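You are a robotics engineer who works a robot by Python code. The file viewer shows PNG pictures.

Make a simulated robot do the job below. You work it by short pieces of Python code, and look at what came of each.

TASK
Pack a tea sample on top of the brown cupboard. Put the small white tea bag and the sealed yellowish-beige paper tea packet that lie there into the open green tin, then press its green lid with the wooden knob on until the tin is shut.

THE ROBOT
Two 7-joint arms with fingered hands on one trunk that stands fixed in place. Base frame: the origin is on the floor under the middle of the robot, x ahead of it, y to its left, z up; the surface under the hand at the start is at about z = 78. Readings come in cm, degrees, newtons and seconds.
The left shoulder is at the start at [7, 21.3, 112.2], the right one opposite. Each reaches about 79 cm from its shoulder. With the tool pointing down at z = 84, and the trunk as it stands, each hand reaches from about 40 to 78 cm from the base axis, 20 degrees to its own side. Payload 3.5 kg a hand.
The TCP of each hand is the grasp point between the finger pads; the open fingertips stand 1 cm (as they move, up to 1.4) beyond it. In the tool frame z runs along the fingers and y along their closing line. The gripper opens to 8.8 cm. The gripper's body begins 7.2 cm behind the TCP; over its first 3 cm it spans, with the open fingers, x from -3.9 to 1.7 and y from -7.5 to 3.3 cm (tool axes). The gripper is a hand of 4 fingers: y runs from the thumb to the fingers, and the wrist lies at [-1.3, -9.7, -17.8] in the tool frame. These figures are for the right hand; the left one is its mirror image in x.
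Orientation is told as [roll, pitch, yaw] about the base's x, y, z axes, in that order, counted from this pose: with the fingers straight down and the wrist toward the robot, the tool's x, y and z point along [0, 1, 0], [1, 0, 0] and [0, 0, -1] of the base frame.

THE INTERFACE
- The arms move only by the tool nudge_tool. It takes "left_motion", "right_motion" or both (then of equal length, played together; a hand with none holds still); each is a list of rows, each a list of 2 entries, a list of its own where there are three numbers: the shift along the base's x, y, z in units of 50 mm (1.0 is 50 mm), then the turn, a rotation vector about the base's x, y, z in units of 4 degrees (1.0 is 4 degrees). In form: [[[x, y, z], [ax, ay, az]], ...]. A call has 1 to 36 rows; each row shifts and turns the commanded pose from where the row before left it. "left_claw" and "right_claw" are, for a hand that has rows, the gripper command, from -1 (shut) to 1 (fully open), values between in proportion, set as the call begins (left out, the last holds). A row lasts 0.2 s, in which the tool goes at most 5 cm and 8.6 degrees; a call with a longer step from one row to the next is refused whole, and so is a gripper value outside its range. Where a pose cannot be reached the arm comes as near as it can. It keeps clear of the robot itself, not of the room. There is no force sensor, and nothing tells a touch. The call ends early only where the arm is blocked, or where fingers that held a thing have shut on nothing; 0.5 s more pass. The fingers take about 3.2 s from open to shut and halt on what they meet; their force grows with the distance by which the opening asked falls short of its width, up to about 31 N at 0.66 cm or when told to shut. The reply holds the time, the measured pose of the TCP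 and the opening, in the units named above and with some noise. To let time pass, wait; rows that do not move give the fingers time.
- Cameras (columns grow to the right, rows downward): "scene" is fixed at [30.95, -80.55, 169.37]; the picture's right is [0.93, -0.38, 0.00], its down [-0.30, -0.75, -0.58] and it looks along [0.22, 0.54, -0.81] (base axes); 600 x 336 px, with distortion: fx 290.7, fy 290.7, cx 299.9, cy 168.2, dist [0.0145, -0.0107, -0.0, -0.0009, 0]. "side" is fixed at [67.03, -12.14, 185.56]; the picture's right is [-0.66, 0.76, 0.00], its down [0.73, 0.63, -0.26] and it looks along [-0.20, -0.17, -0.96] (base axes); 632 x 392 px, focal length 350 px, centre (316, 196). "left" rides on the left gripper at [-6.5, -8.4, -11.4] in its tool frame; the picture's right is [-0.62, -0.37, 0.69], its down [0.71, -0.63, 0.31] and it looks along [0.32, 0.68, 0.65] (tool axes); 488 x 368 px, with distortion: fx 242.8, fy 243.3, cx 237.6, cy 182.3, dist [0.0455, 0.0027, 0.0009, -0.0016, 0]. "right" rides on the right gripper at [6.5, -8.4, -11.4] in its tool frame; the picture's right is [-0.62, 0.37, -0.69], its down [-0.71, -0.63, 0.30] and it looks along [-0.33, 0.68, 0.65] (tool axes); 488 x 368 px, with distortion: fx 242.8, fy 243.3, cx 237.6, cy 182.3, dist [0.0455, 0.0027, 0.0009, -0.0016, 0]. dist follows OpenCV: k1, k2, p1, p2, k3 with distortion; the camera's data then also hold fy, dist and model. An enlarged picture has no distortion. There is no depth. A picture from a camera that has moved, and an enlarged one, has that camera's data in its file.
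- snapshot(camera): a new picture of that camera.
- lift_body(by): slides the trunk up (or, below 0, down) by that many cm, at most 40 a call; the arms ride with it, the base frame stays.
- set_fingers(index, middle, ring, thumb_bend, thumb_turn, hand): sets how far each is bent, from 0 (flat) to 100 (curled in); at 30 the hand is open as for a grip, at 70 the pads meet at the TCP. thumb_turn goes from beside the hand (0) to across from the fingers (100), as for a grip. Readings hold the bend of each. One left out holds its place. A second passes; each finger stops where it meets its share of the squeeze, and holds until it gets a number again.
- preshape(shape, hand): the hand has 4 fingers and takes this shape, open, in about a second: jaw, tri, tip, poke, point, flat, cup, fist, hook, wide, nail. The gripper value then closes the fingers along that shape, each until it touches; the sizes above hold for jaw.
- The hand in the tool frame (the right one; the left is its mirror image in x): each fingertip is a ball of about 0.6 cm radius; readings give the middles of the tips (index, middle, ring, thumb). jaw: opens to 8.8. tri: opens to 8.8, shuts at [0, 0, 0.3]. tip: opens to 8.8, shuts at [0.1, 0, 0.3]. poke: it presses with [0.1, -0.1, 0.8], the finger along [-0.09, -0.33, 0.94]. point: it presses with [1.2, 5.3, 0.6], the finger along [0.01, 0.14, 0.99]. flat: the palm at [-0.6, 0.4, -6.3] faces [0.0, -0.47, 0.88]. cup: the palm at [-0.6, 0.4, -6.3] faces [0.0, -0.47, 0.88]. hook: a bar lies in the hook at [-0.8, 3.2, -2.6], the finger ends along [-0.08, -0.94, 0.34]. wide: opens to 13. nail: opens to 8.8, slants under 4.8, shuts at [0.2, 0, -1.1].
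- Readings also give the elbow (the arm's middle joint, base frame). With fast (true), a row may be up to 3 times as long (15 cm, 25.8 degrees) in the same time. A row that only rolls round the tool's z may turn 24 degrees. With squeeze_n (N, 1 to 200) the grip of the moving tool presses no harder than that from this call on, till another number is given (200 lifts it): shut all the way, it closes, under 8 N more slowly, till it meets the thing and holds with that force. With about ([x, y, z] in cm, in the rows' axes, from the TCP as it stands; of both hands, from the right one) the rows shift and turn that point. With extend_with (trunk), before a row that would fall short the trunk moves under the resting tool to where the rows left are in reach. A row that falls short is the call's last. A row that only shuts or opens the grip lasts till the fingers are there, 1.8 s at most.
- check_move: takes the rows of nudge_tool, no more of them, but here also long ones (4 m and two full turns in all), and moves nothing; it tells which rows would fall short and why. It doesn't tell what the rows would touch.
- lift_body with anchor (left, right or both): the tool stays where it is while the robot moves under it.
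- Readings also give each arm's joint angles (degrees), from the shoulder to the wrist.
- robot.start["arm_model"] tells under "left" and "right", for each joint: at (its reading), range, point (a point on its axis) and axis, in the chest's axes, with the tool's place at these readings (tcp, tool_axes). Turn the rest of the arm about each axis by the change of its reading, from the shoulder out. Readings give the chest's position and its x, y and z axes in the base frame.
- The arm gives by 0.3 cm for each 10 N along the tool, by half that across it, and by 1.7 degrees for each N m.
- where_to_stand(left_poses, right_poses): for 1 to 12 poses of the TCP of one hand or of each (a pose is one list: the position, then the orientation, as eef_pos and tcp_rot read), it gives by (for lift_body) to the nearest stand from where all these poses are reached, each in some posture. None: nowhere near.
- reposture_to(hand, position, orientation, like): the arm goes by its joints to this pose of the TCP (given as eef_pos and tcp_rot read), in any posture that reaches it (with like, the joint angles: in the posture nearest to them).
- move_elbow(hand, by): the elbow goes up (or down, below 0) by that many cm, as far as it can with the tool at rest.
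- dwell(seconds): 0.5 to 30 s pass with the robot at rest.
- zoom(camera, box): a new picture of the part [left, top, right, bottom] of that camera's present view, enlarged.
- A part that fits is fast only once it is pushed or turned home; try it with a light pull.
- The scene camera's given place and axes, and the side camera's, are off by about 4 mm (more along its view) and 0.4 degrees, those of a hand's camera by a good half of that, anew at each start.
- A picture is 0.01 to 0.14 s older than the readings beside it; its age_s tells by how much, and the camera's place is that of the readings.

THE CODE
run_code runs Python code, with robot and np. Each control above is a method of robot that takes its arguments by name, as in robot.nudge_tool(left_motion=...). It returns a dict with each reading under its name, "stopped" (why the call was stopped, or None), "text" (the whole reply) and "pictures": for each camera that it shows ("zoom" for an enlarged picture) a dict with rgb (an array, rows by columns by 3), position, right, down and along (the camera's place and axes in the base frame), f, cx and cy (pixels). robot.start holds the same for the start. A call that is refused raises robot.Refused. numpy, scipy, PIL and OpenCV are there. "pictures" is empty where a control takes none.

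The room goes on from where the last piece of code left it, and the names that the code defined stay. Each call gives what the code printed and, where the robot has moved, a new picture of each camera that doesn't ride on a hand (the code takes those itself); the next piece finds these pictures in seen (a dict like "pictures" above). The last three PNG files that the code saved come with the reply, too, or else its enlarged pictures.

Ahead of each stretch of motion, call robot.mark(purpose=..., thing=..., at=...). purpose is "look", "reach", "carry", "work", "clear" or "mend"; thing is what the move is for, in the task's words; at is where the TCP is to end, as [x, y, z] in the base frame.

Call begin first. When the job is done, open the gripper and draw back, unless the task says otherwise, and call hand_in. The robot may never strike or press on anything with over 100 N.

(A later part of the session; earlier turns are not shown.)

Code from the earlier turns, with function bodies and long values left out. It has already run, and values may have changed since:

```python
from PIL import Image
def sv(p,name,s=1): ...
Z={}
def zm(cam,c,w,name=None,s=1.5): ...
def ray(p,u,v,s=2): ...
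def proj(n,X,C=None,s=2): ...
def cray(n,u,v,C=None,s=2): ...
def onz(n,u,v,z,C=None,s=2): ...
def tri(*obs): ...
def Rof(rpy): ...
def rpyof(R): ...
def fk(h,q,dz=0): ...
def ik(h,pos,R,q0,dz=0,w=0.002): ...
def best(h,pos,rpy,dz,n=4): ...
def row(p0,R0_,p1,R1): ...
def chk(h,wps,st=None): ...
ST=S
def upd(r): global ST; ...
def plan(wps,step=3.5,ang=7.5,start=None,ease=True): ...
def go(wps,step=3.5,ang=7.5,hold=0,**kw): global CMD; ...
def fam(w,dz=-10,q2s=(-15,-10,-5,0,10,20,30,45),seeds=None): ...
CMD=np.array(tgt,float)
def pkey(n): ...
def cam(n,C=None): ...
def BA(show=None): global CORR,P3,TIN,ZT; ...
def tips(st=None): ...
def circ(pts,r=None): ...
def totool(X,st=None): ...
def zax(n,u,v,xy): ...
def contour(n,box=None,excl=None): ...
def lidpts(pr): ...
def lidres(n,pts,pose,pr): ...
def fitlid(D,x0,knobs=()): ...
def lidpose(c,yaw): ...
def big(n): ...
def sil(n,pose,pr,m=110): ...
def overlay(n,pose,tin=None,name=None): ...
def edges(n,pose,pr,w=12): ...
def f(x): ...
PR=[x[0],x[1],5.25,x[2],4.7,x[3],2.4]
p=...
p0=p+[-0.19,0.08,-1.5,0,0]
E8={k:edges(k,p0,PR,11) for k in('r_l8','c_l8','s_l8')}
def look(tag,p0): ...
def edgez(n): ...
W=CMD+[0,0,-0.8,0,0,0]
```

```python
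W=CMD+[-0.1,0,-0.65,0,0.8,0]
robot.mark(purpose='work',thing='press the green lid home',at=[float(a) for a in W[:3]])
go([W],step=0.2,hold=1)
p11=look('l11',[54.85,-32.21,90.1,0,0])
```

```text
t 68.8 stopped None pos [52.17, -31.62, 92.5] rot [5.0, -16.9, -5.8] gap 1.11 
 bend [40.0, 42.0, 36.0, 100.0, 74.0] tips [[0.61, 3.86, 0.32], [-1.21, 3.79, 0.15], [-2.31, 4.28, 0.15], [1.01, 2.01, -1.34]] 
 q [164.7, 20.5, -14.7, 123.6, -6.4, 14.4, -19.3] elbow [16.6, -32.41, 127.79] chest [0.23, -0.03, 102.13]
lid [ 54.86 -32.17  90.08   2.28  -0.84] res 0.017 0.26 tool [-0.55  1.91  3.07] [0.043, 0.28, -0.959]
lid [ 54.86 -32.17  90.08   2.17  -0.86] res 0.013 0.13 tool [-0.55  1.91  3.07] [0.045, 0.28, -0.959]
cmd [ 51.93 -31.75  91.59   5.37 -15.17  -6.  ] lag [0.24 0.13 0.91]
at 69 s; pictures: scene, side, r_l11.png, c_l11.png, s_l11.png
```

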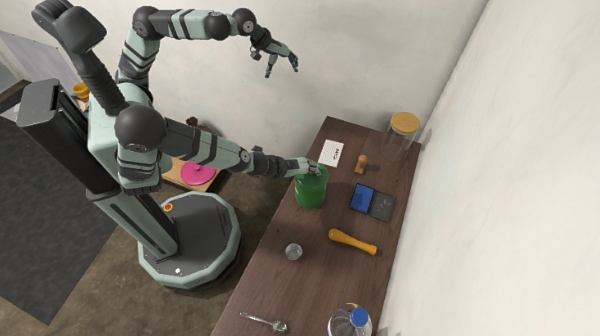

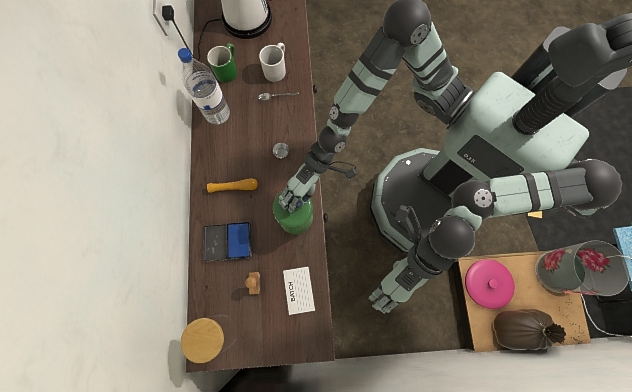

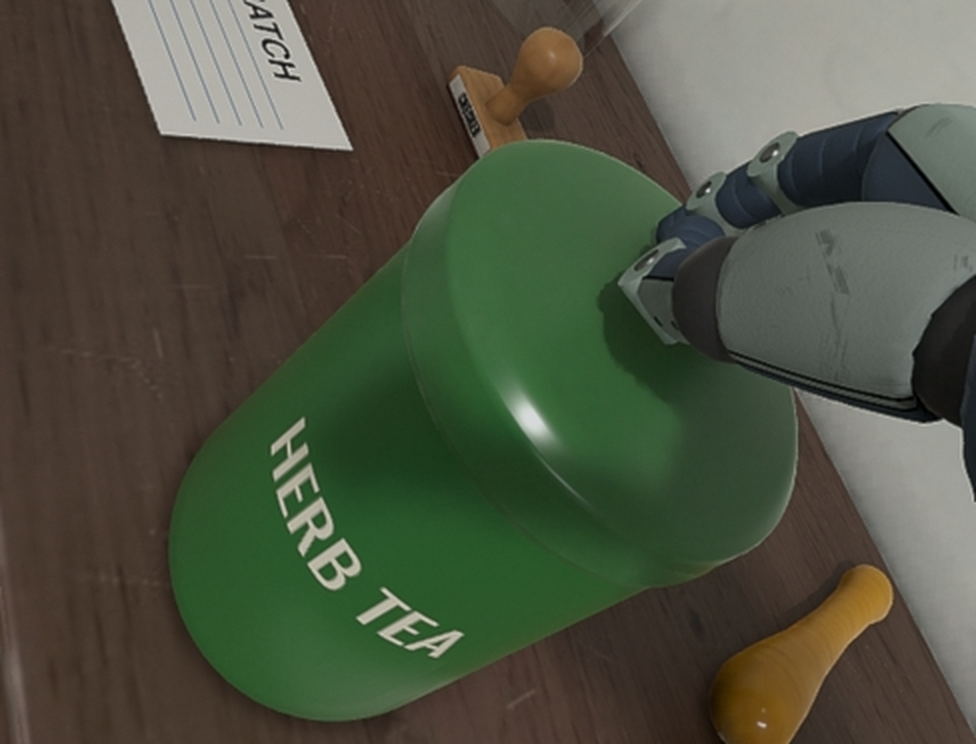

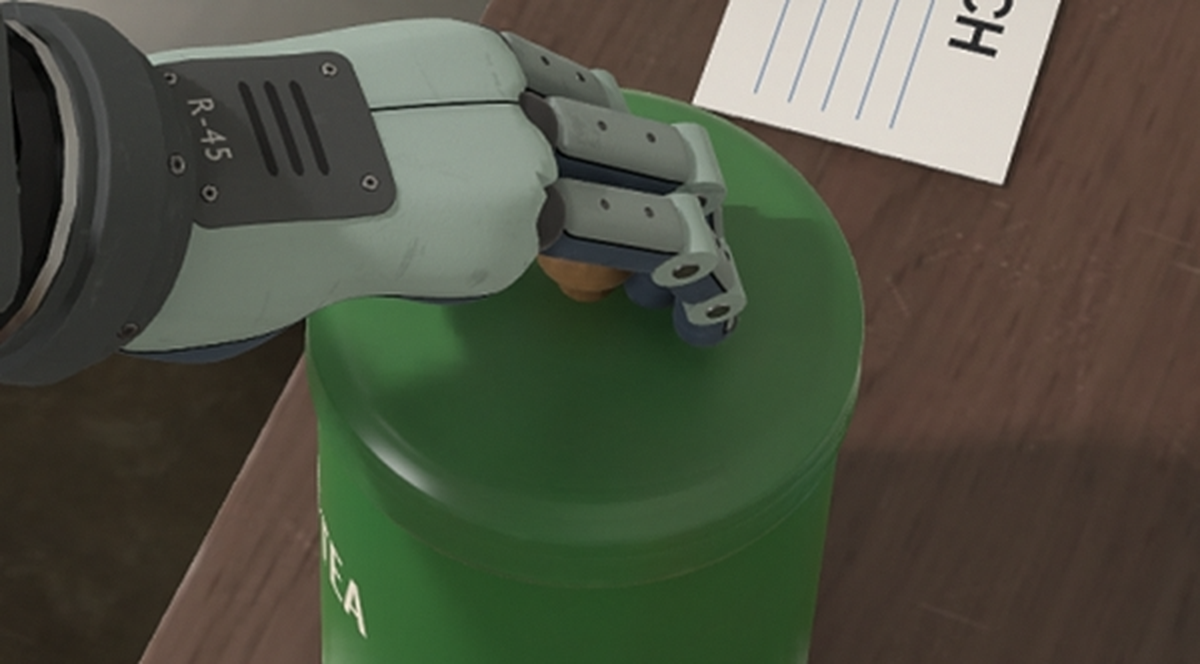

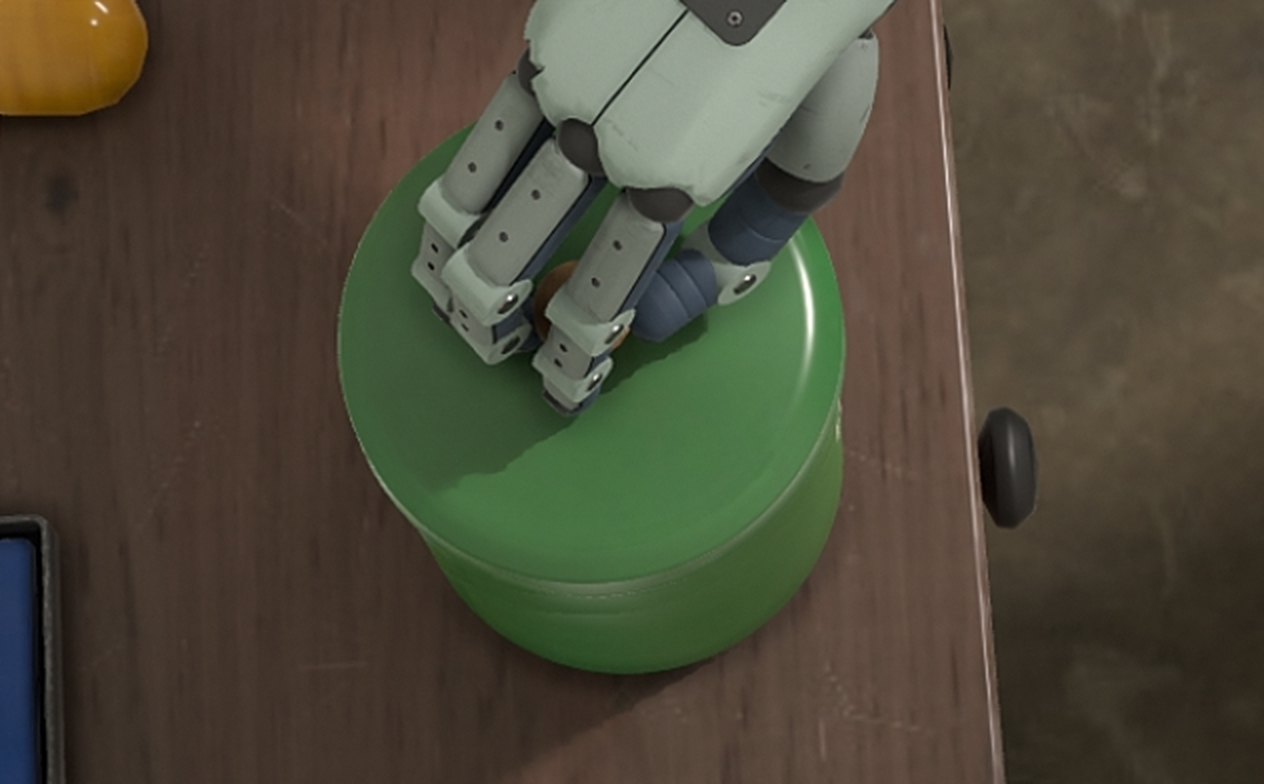

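```python
zm('scene',(312,186),90,'c_m0',2)
W=np.array([52.03,-31.72,93.2,5.37,-15.97,-6])
robot.mark(purpose='work',thing='check the green lid with a light pull',at=[float(a) for a in W[:3]])
go([W],step=0.3)
p12=look('l12',[54.85,-32.21,90.3,0,0])
zm('scene',(312,186),90,'c_m1',2)
a=big('c_m0')[:,300:900];b=big('c_m1')[:,300:900]
im=np.clip(np.hstack([a,b])*1.25,0,255).astype(np.uint8);im[::40,::4]=255
Image.fromarray(im).save('cmp.png');sv(Z['r_l12'],'r_l12b.png',2);sv(Z['s_l12'],'s_l12b.png',2)
```

```text
t 70.7 stopped None pos [52.09, -31.66, 93.26] rot [5.2, -16.0, -5.6] gap 1.07 
 bend [44.0, 46.0, 36.0, 90.0, 91.0] tips [[0.47, 3.46, 0.41], [-1.03, 3.33, 0.2], [-2.31, 4.28, 0.15], [1.56, 2.24, -1.65]] 
 q [166.3, 19.8, -14.8, 123.3, -5.8, 11.8, -18.4] elbow [16.28, -31.92, 128.13] chest [0.2, -0.2, 102.14]
lid [ 54.85 -32.05  90.32   1.55   3.02] res 0.072 0.24 tool [-0.44  1.87  3.57] [0.064, 0.328, -0.942]
lid [ 55.01 -31.92  91.41  14.73  36.12] res 0.012 0.06 tool [-0.21  2.31  2.57] [-0.126, 0.794, -0.595]
cmd [ 52.03 -31.72  93.2    5.37 -15.97  -6.  ] lag [0.06 0.06 0.06]
at 71 s; pictures: scene, side, cmp.png, r_l12b.png, s_l12b.png
```

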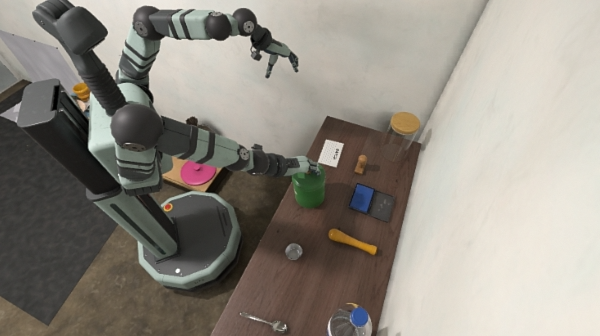

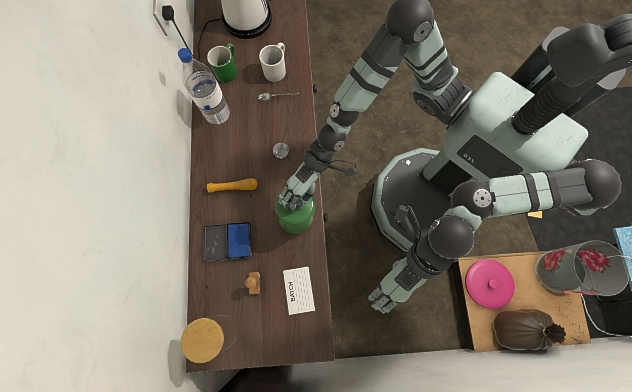

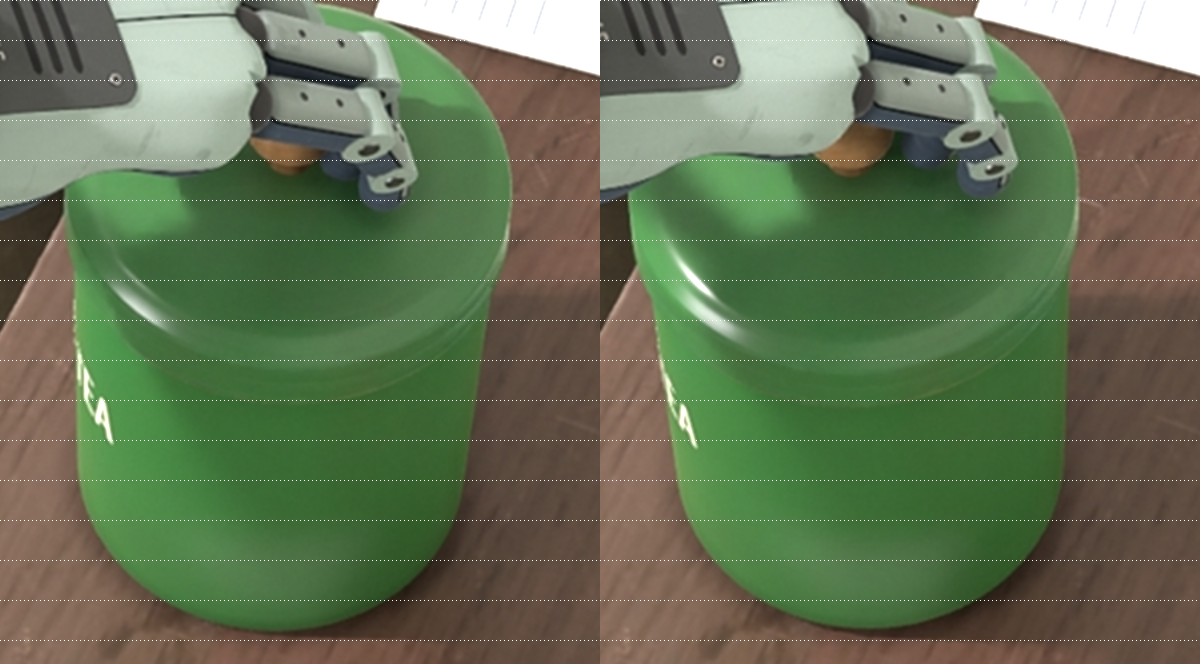

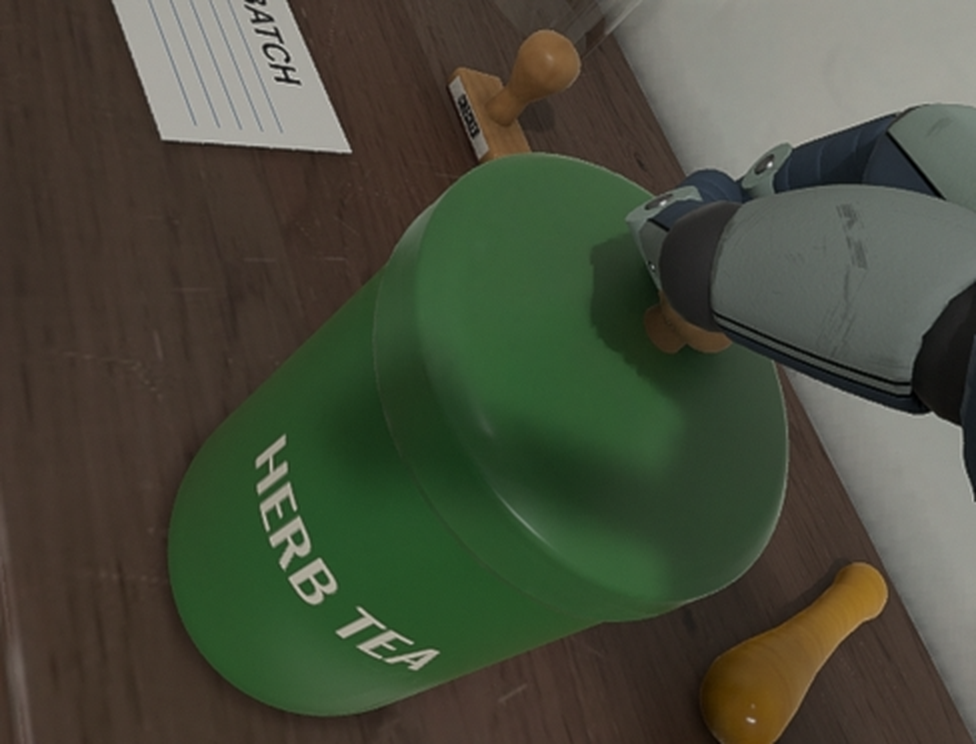

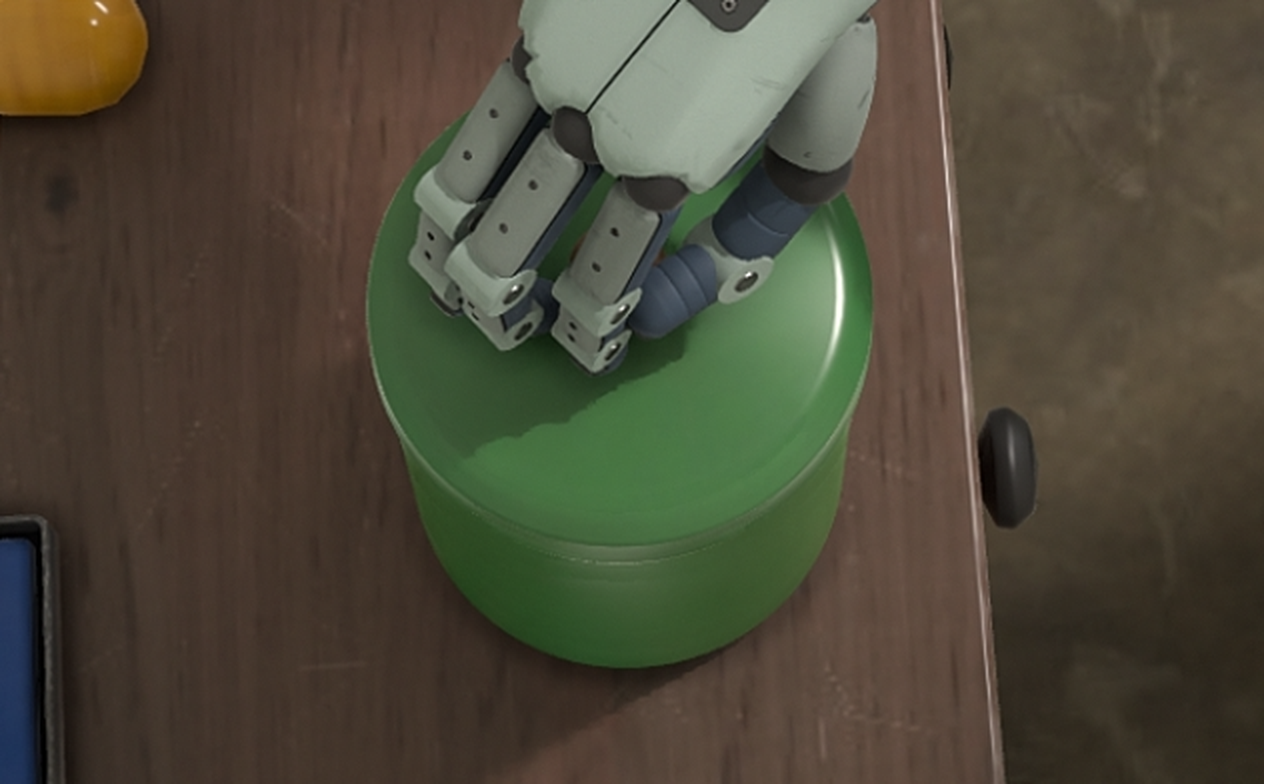

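```python
robot.mark(purpose='mend',thing='green tin, let it stand level again',at=[float(a) for a in CMD[:3]])
upd(robot.set_fingers(index=36,middle=36,hand='right'))
zm('scene',(312,186),90,'c_m2',2);zm('side',(296,212),100,'s_m2',2);zm('right',(170,225),320,'r_m2',2)
```

```text
t 72.7 stopped None pos [52.11, -31.62, 93.28] rot [5.2, -16.1, -5.6] gap 1.34 
 bend [38.0, 36.0, 36.0, 100.0, 76.0] tips [[0.65, 3.93, 0.48], [-0.87, 4.34, 0.3], [-2.31, 4.28, 0.15], [0.83, 1.46, -0.99]] 
 q [166.3, 19.8, -14.7, 123.3, -5.9, 11.8, -18.4] elbow [16.28, -31.92, 128.13] chest [0.2, -0.18, 102.14]
at 73 s; pictures: scene, side, c_m2.png, s_m2.png, r_m2.png
```

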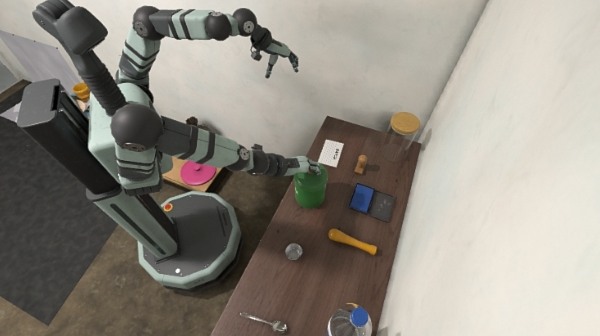

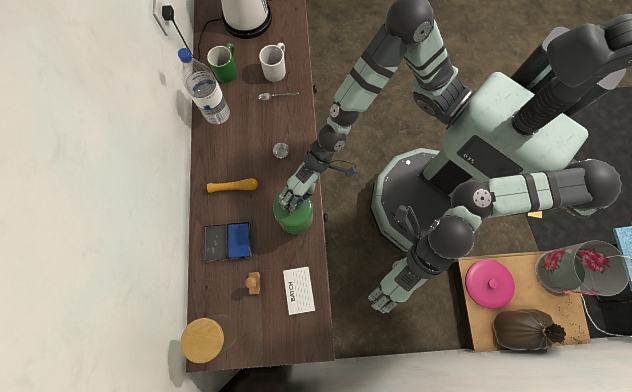

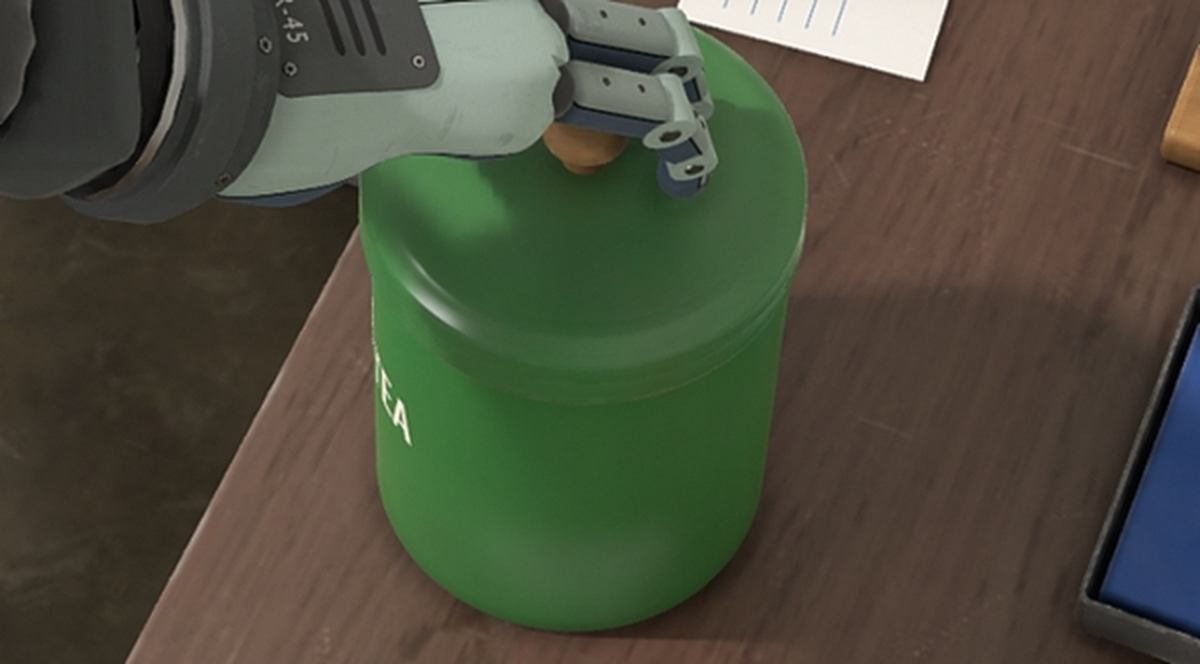

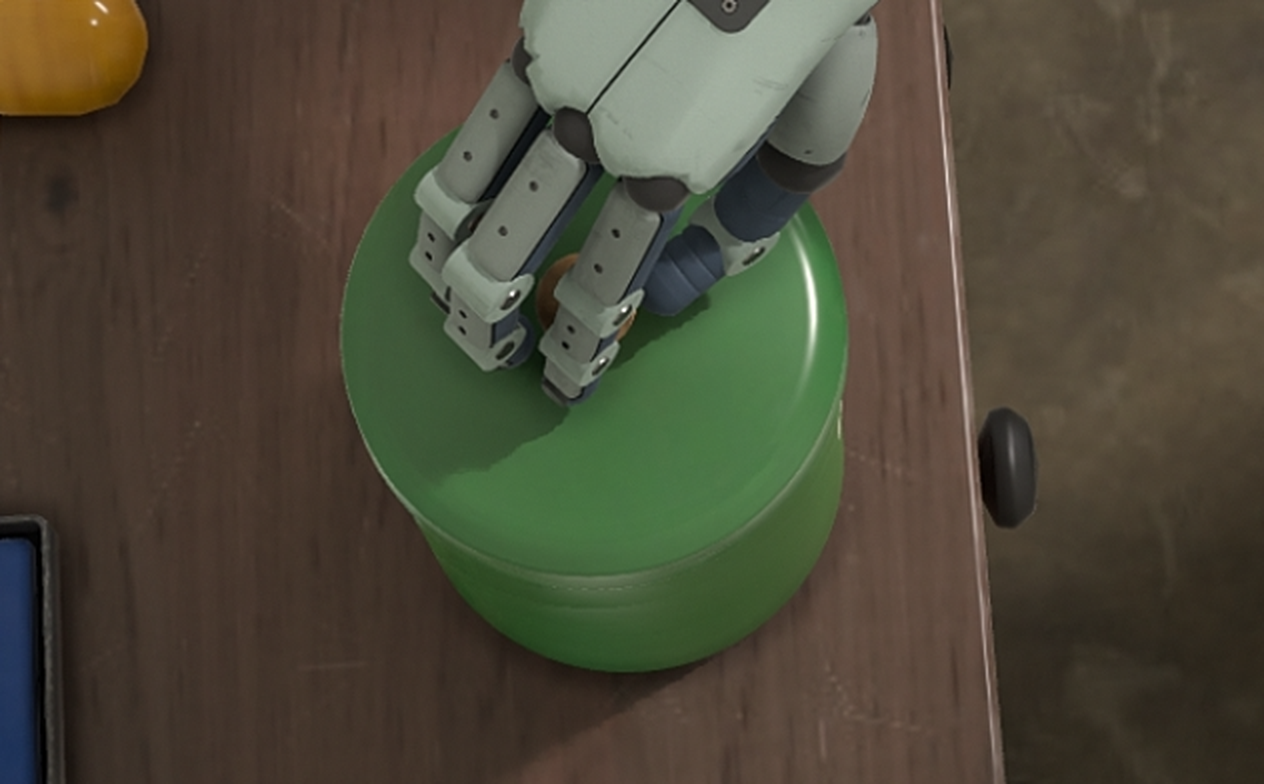

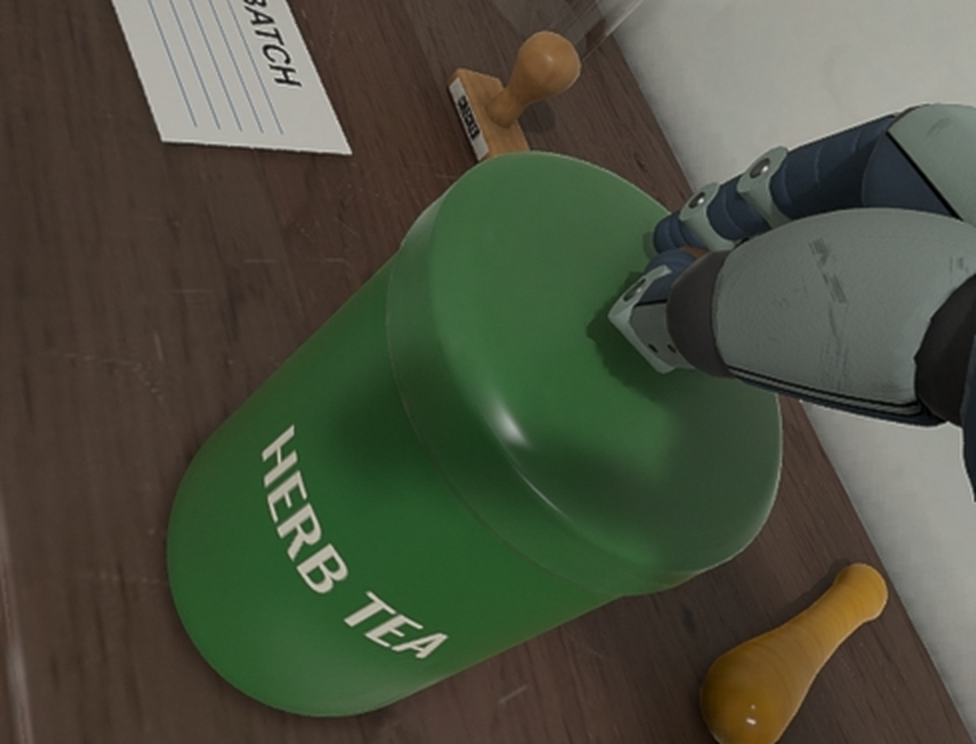

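```python
kn=np.array([54.74,-32.23]);yaw=-8
c=np.array([*kn,93.75])-Rof([0,0,yaw])@np.array([-0.2,0,0])
WP=[[52.6,-31.8,93.8,4,-12,-6.5],[float(c[0]),float(c[1]),93.75,0,0,yaw]]
rows,Q=plan(WP+[[c[0],c[1],94.5,0,0,yaw]],1,5);t=robot.check_move(right_motion=rows)['text'];print(t)
if t.startswith('every'):
    robot.mark(purpose='mend',thing='grip the wooden knob anew',at=WP[1][:3])
    upd(robot.set_fingers(thumb_bend=50,hand='right'))
    go(WP,step=1,ang=5);print(tips())
    zm('scene',(312,186),90,'c_m3',2);zm('side',(296,212),100,'s_m3',2);zm('right',(170,225),320,'r_m3',2)
```

```text
every row is in reach
right fingertips at the last pose, as now bent (base frame): [[58.8, -32.0, 94.1], [59.0, -33.5, 94.3], [58.8, -35.0, 94.5], [56.4, -31.5, 95.5]]
t 74.0 stopped None pos [52.19, -31.66, 93.66] rot [5.3, -16.4, -5.8] gap 3.49 
 bend [34.0, 36.0, 36.0, 72.0, 91.0] tips [[0.54, 4.46, 0.31], [-0.87, 4.34, 0.3], [-2.31, 4.28, 0.15], [1.51, -0.28, 0.04]] 
 q [166.6, 19.7, -14.8, 123.1, -5.8, 11.6, -18.3] elbow [15.85, -31.95, 128.21] chest [0.15, -0.19, 102.16]
t 75.8 stopped None pos [54.81, -31.96, 93.81] rot [0.1, 0.2, -8.1] gap 7.58 
 bend [36.0, 36.0, 36.0, 36.0, 91.0] tips [[0.52, 4.41, 0.29], [-0.87, 4.34, 0.3], [-2.31, 4.28, 0.15], [1.13, -4.64, 0.17]] 
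 q [158.3, 11.3, -9.9, 105.1, 2.1, -14.5, -8.8] elbow [20.33, -27.53, 127.79] chest [0.25, -0.15, 102.17]
[[ 59.25 -32.07  93.51]
 [ 58.98 -33.43  93.49]
 [ 58.72 -34.85  93.64]
 [ 50.37 -30.19  93.66]]
at 77 s; pictures: scene, side, c_m3.png, s_m3.png, r_m3.png
```

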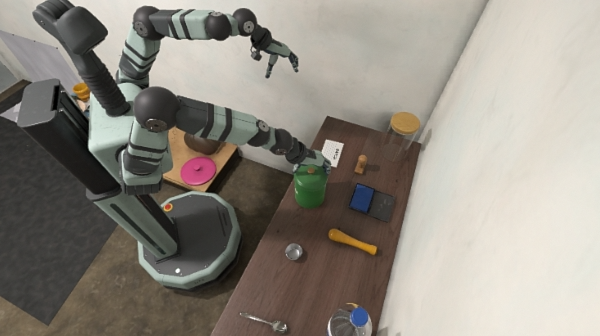

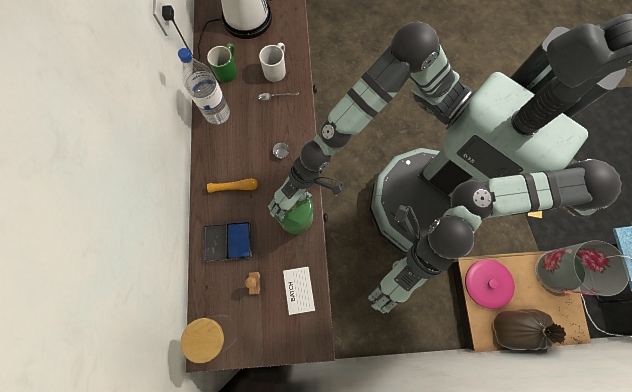

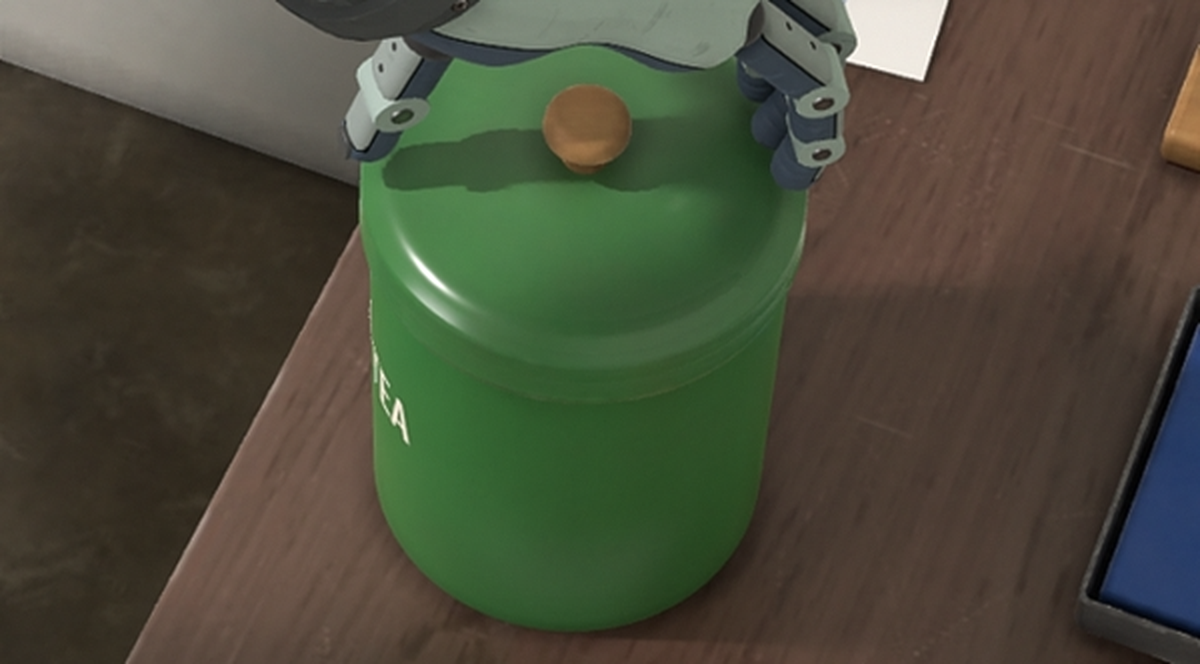

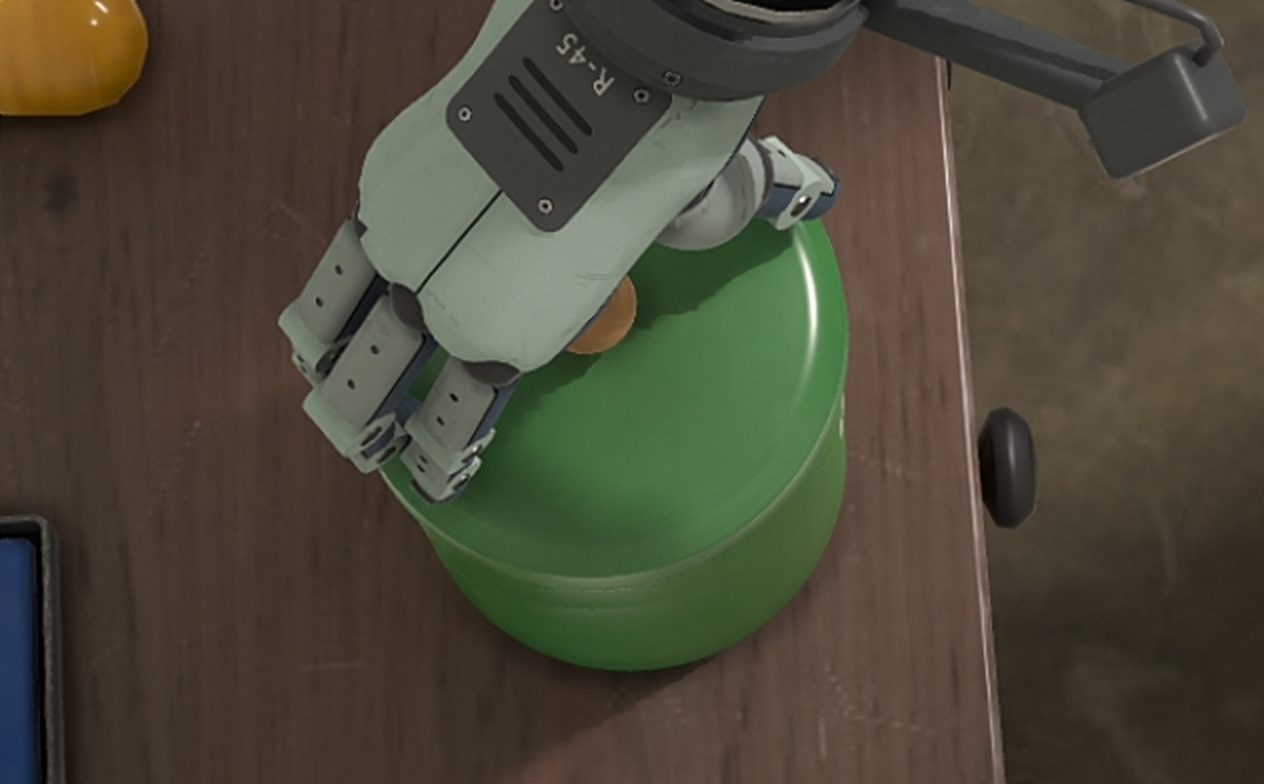

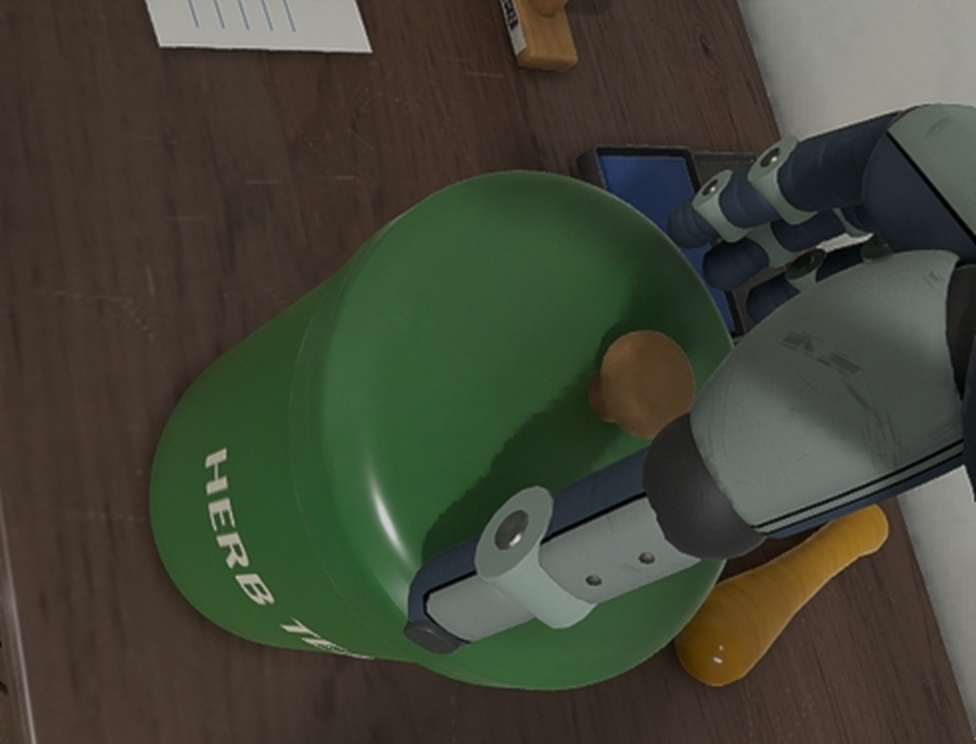

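```python
k3=tri(('c_m3',587,126),('r_m3',647,384),('s_m3',584,303));print('knob',k3,totool(k3[0]))
print('base',circ([onz('c_m3',*uv,ZT) for uv in[(570,631),(450,595),(700,586),(385,520),(750,520)]]+[onz('s_m3',*uv,ZT) for uv in[(630,671),(500,628),(780,606)]],5.21))
if np.abs(totool(k3[0])[:2]-[-0.2,0]).max()<0.3:
    robot.mark(purpose='mend',thing='grip the wooden knob anew',at=[float(a) for a in CMD[:3]])
    d=Rof(CMD[3:])@np.array([*(totool(k3[0])[:2]-[-0.2,0]),0])
    go([CMD+[d[0],d[1],0,0,0,0]],hold=12,right_claw=-1,squeeze_n=15);print(tips())
    zm('scene',(312,186),90,'c_m4',2);zm('side',(296,212),100,'s_m4',2);zm('right',(170,225),320,'r_m4',2)
```

```text
knob (array([ 54.7 , -32.23,  94.03]), array([0.05, 0.09, 0.06])) [-0.28 -0.08 -0.22]
base (array([ 54.77, -32.16,   5.2 ]), np.float64(0.0856255543173372))
t 80.6 stopped None pos [54.78, -32.06, 93.82] rot [0.2, -0.2, -8.2] gap 0.89 
 bend [68.0, 68.0, 71.0, 61.0, 100.0] tips [[0.46, 0.83, 0.4], [-0.88, 0.81, 0.33], [-2.29, 0.25, 0.06], [-0.05, -1.48, 0.22]] 
 q [158.5, 11.4, -10.0, 105.6, 2.0, -13.8, -8.9] elbow [20.16, -27.64, 128.07] chest [0.23, -0.13, 102.19]
[[ 55.67 -31.72  93.42]
 [ 55.46 -33.05  93.49]
 [ 54.7  -34.36  93.75]
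 [ 53.31 -31.9   93.59]]
at 81 s; pictures: scene, side, c_m4.png, s_m4.png, r_m4.png
```

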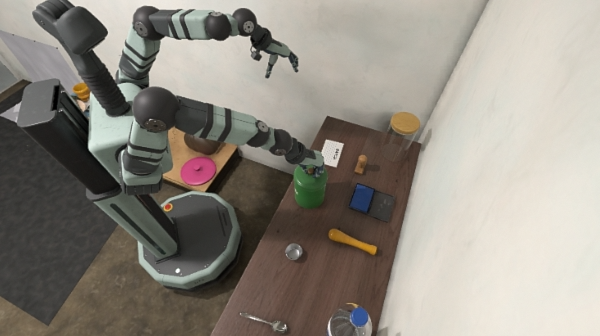

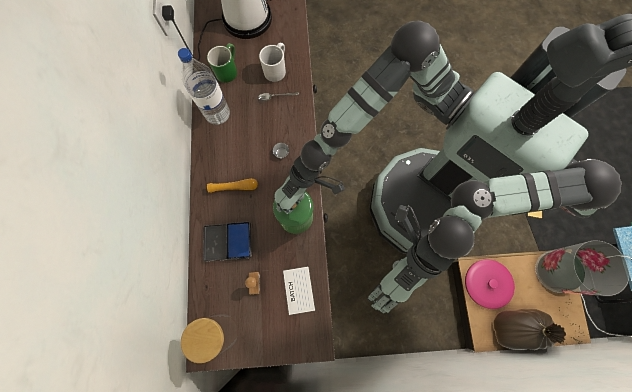

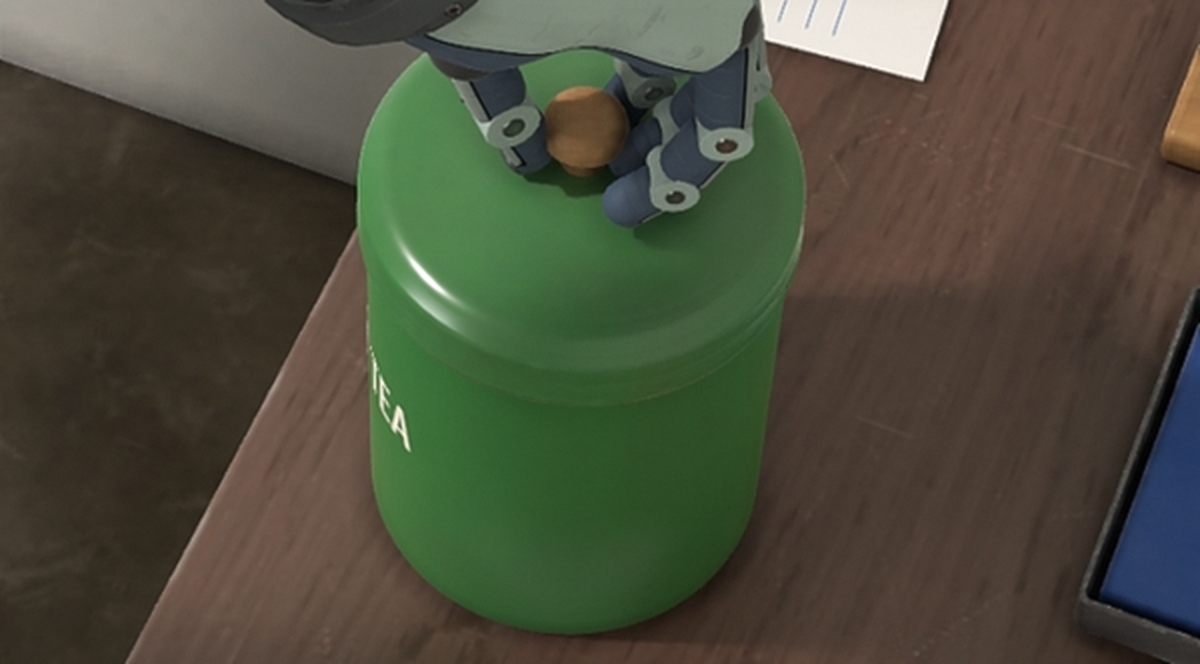

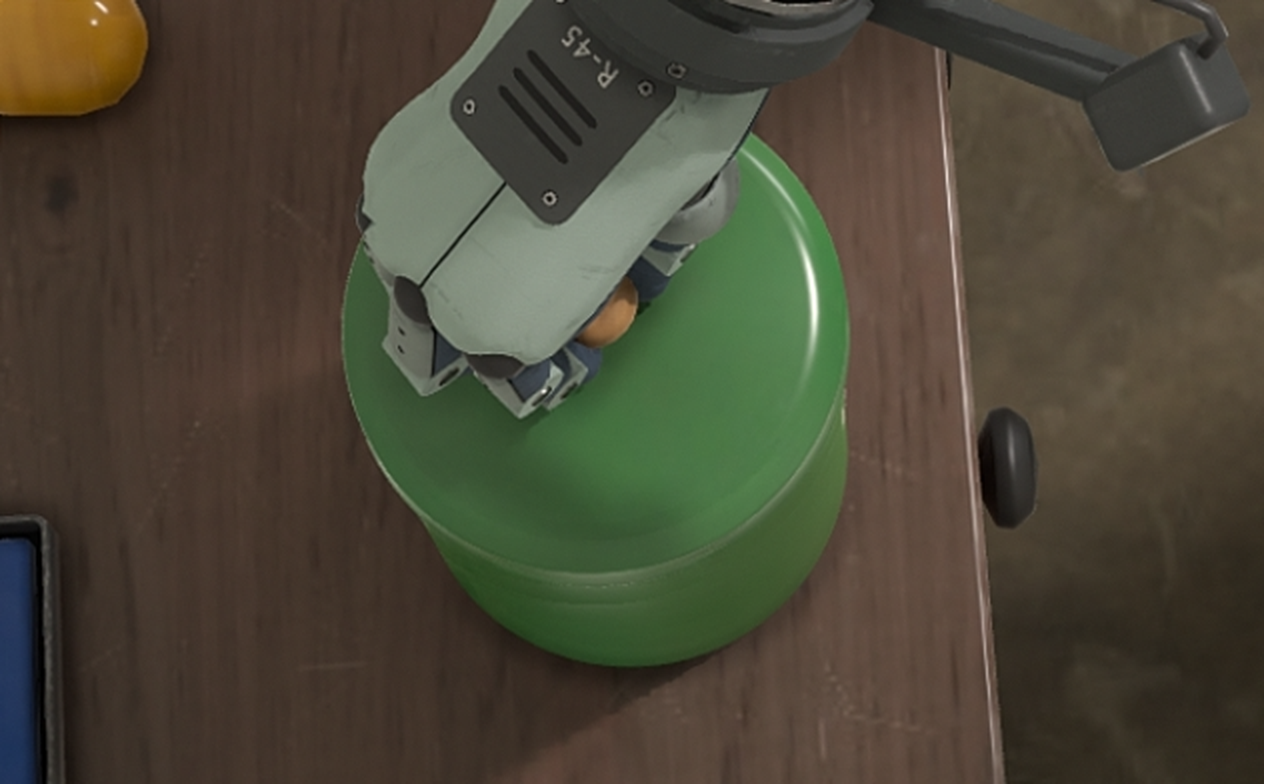

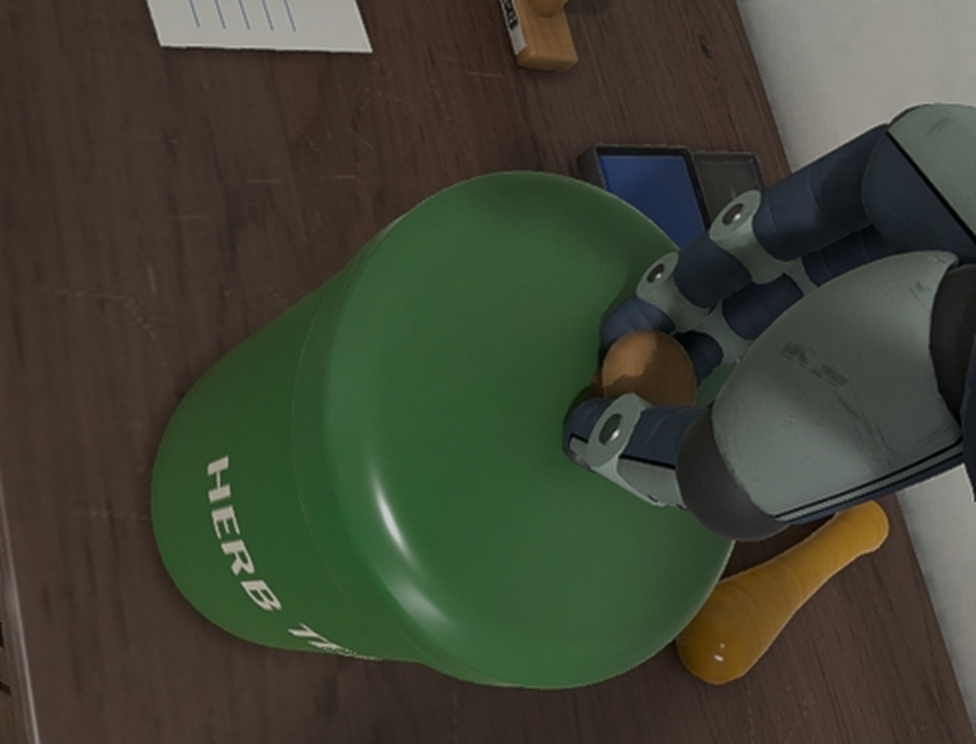

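```python
N0=CMD.copy()
robot.mark(purpose='work',thing='press the green lid home',at=[float(a) for a in N0[:3]+[0,0,-1.4]])
go([N0+[0,0,-1.4,0,0,0]],step=0.3,hold=1);print('lag',np.array(ST['right_eef_pos'])-CMD[:3])
zm('scene',(312,186),90,'c_m5',2);zm('side',(296,212),100,'s_m5',2);zm('right',(170,225),320,'r_m5',2)
def cmp(*ns):
    im=np.clip(np.hstack([big(n)[:,330:850] for n in ns])*1.25,0,255).astype(np.uint8);im[::40,::4]=255;Image.fromarray(im).save('cmp.png')
cmp('c_m3','c_m4','c_m5')
```

```text
t 82.3 stopped None pos [54.89, -31.87, 93.74] rot [0.2, -1.0, -8.2] gap 0.79 
 bend [69.0, 69.0, 71.0, 61.0, 100.0] tips [[0.48, 0.63, 0.38], [-1.02, 0.68, 0.26], [-2.26, 0.24, 0.05], [-0.02, -1.65, 0.21]] 
 q [157.7, 11.7, -9.9, 105.3, 1.8, -12.8, -8.8] elbow [20.27, -27.77, 127.65] chest [-0.15, -0.01, 102.18]
lag [0.21 0.24 1.39]
at 82 s; pictures: scene, side, s_m5.png, r_m5.png, cmp.png
```

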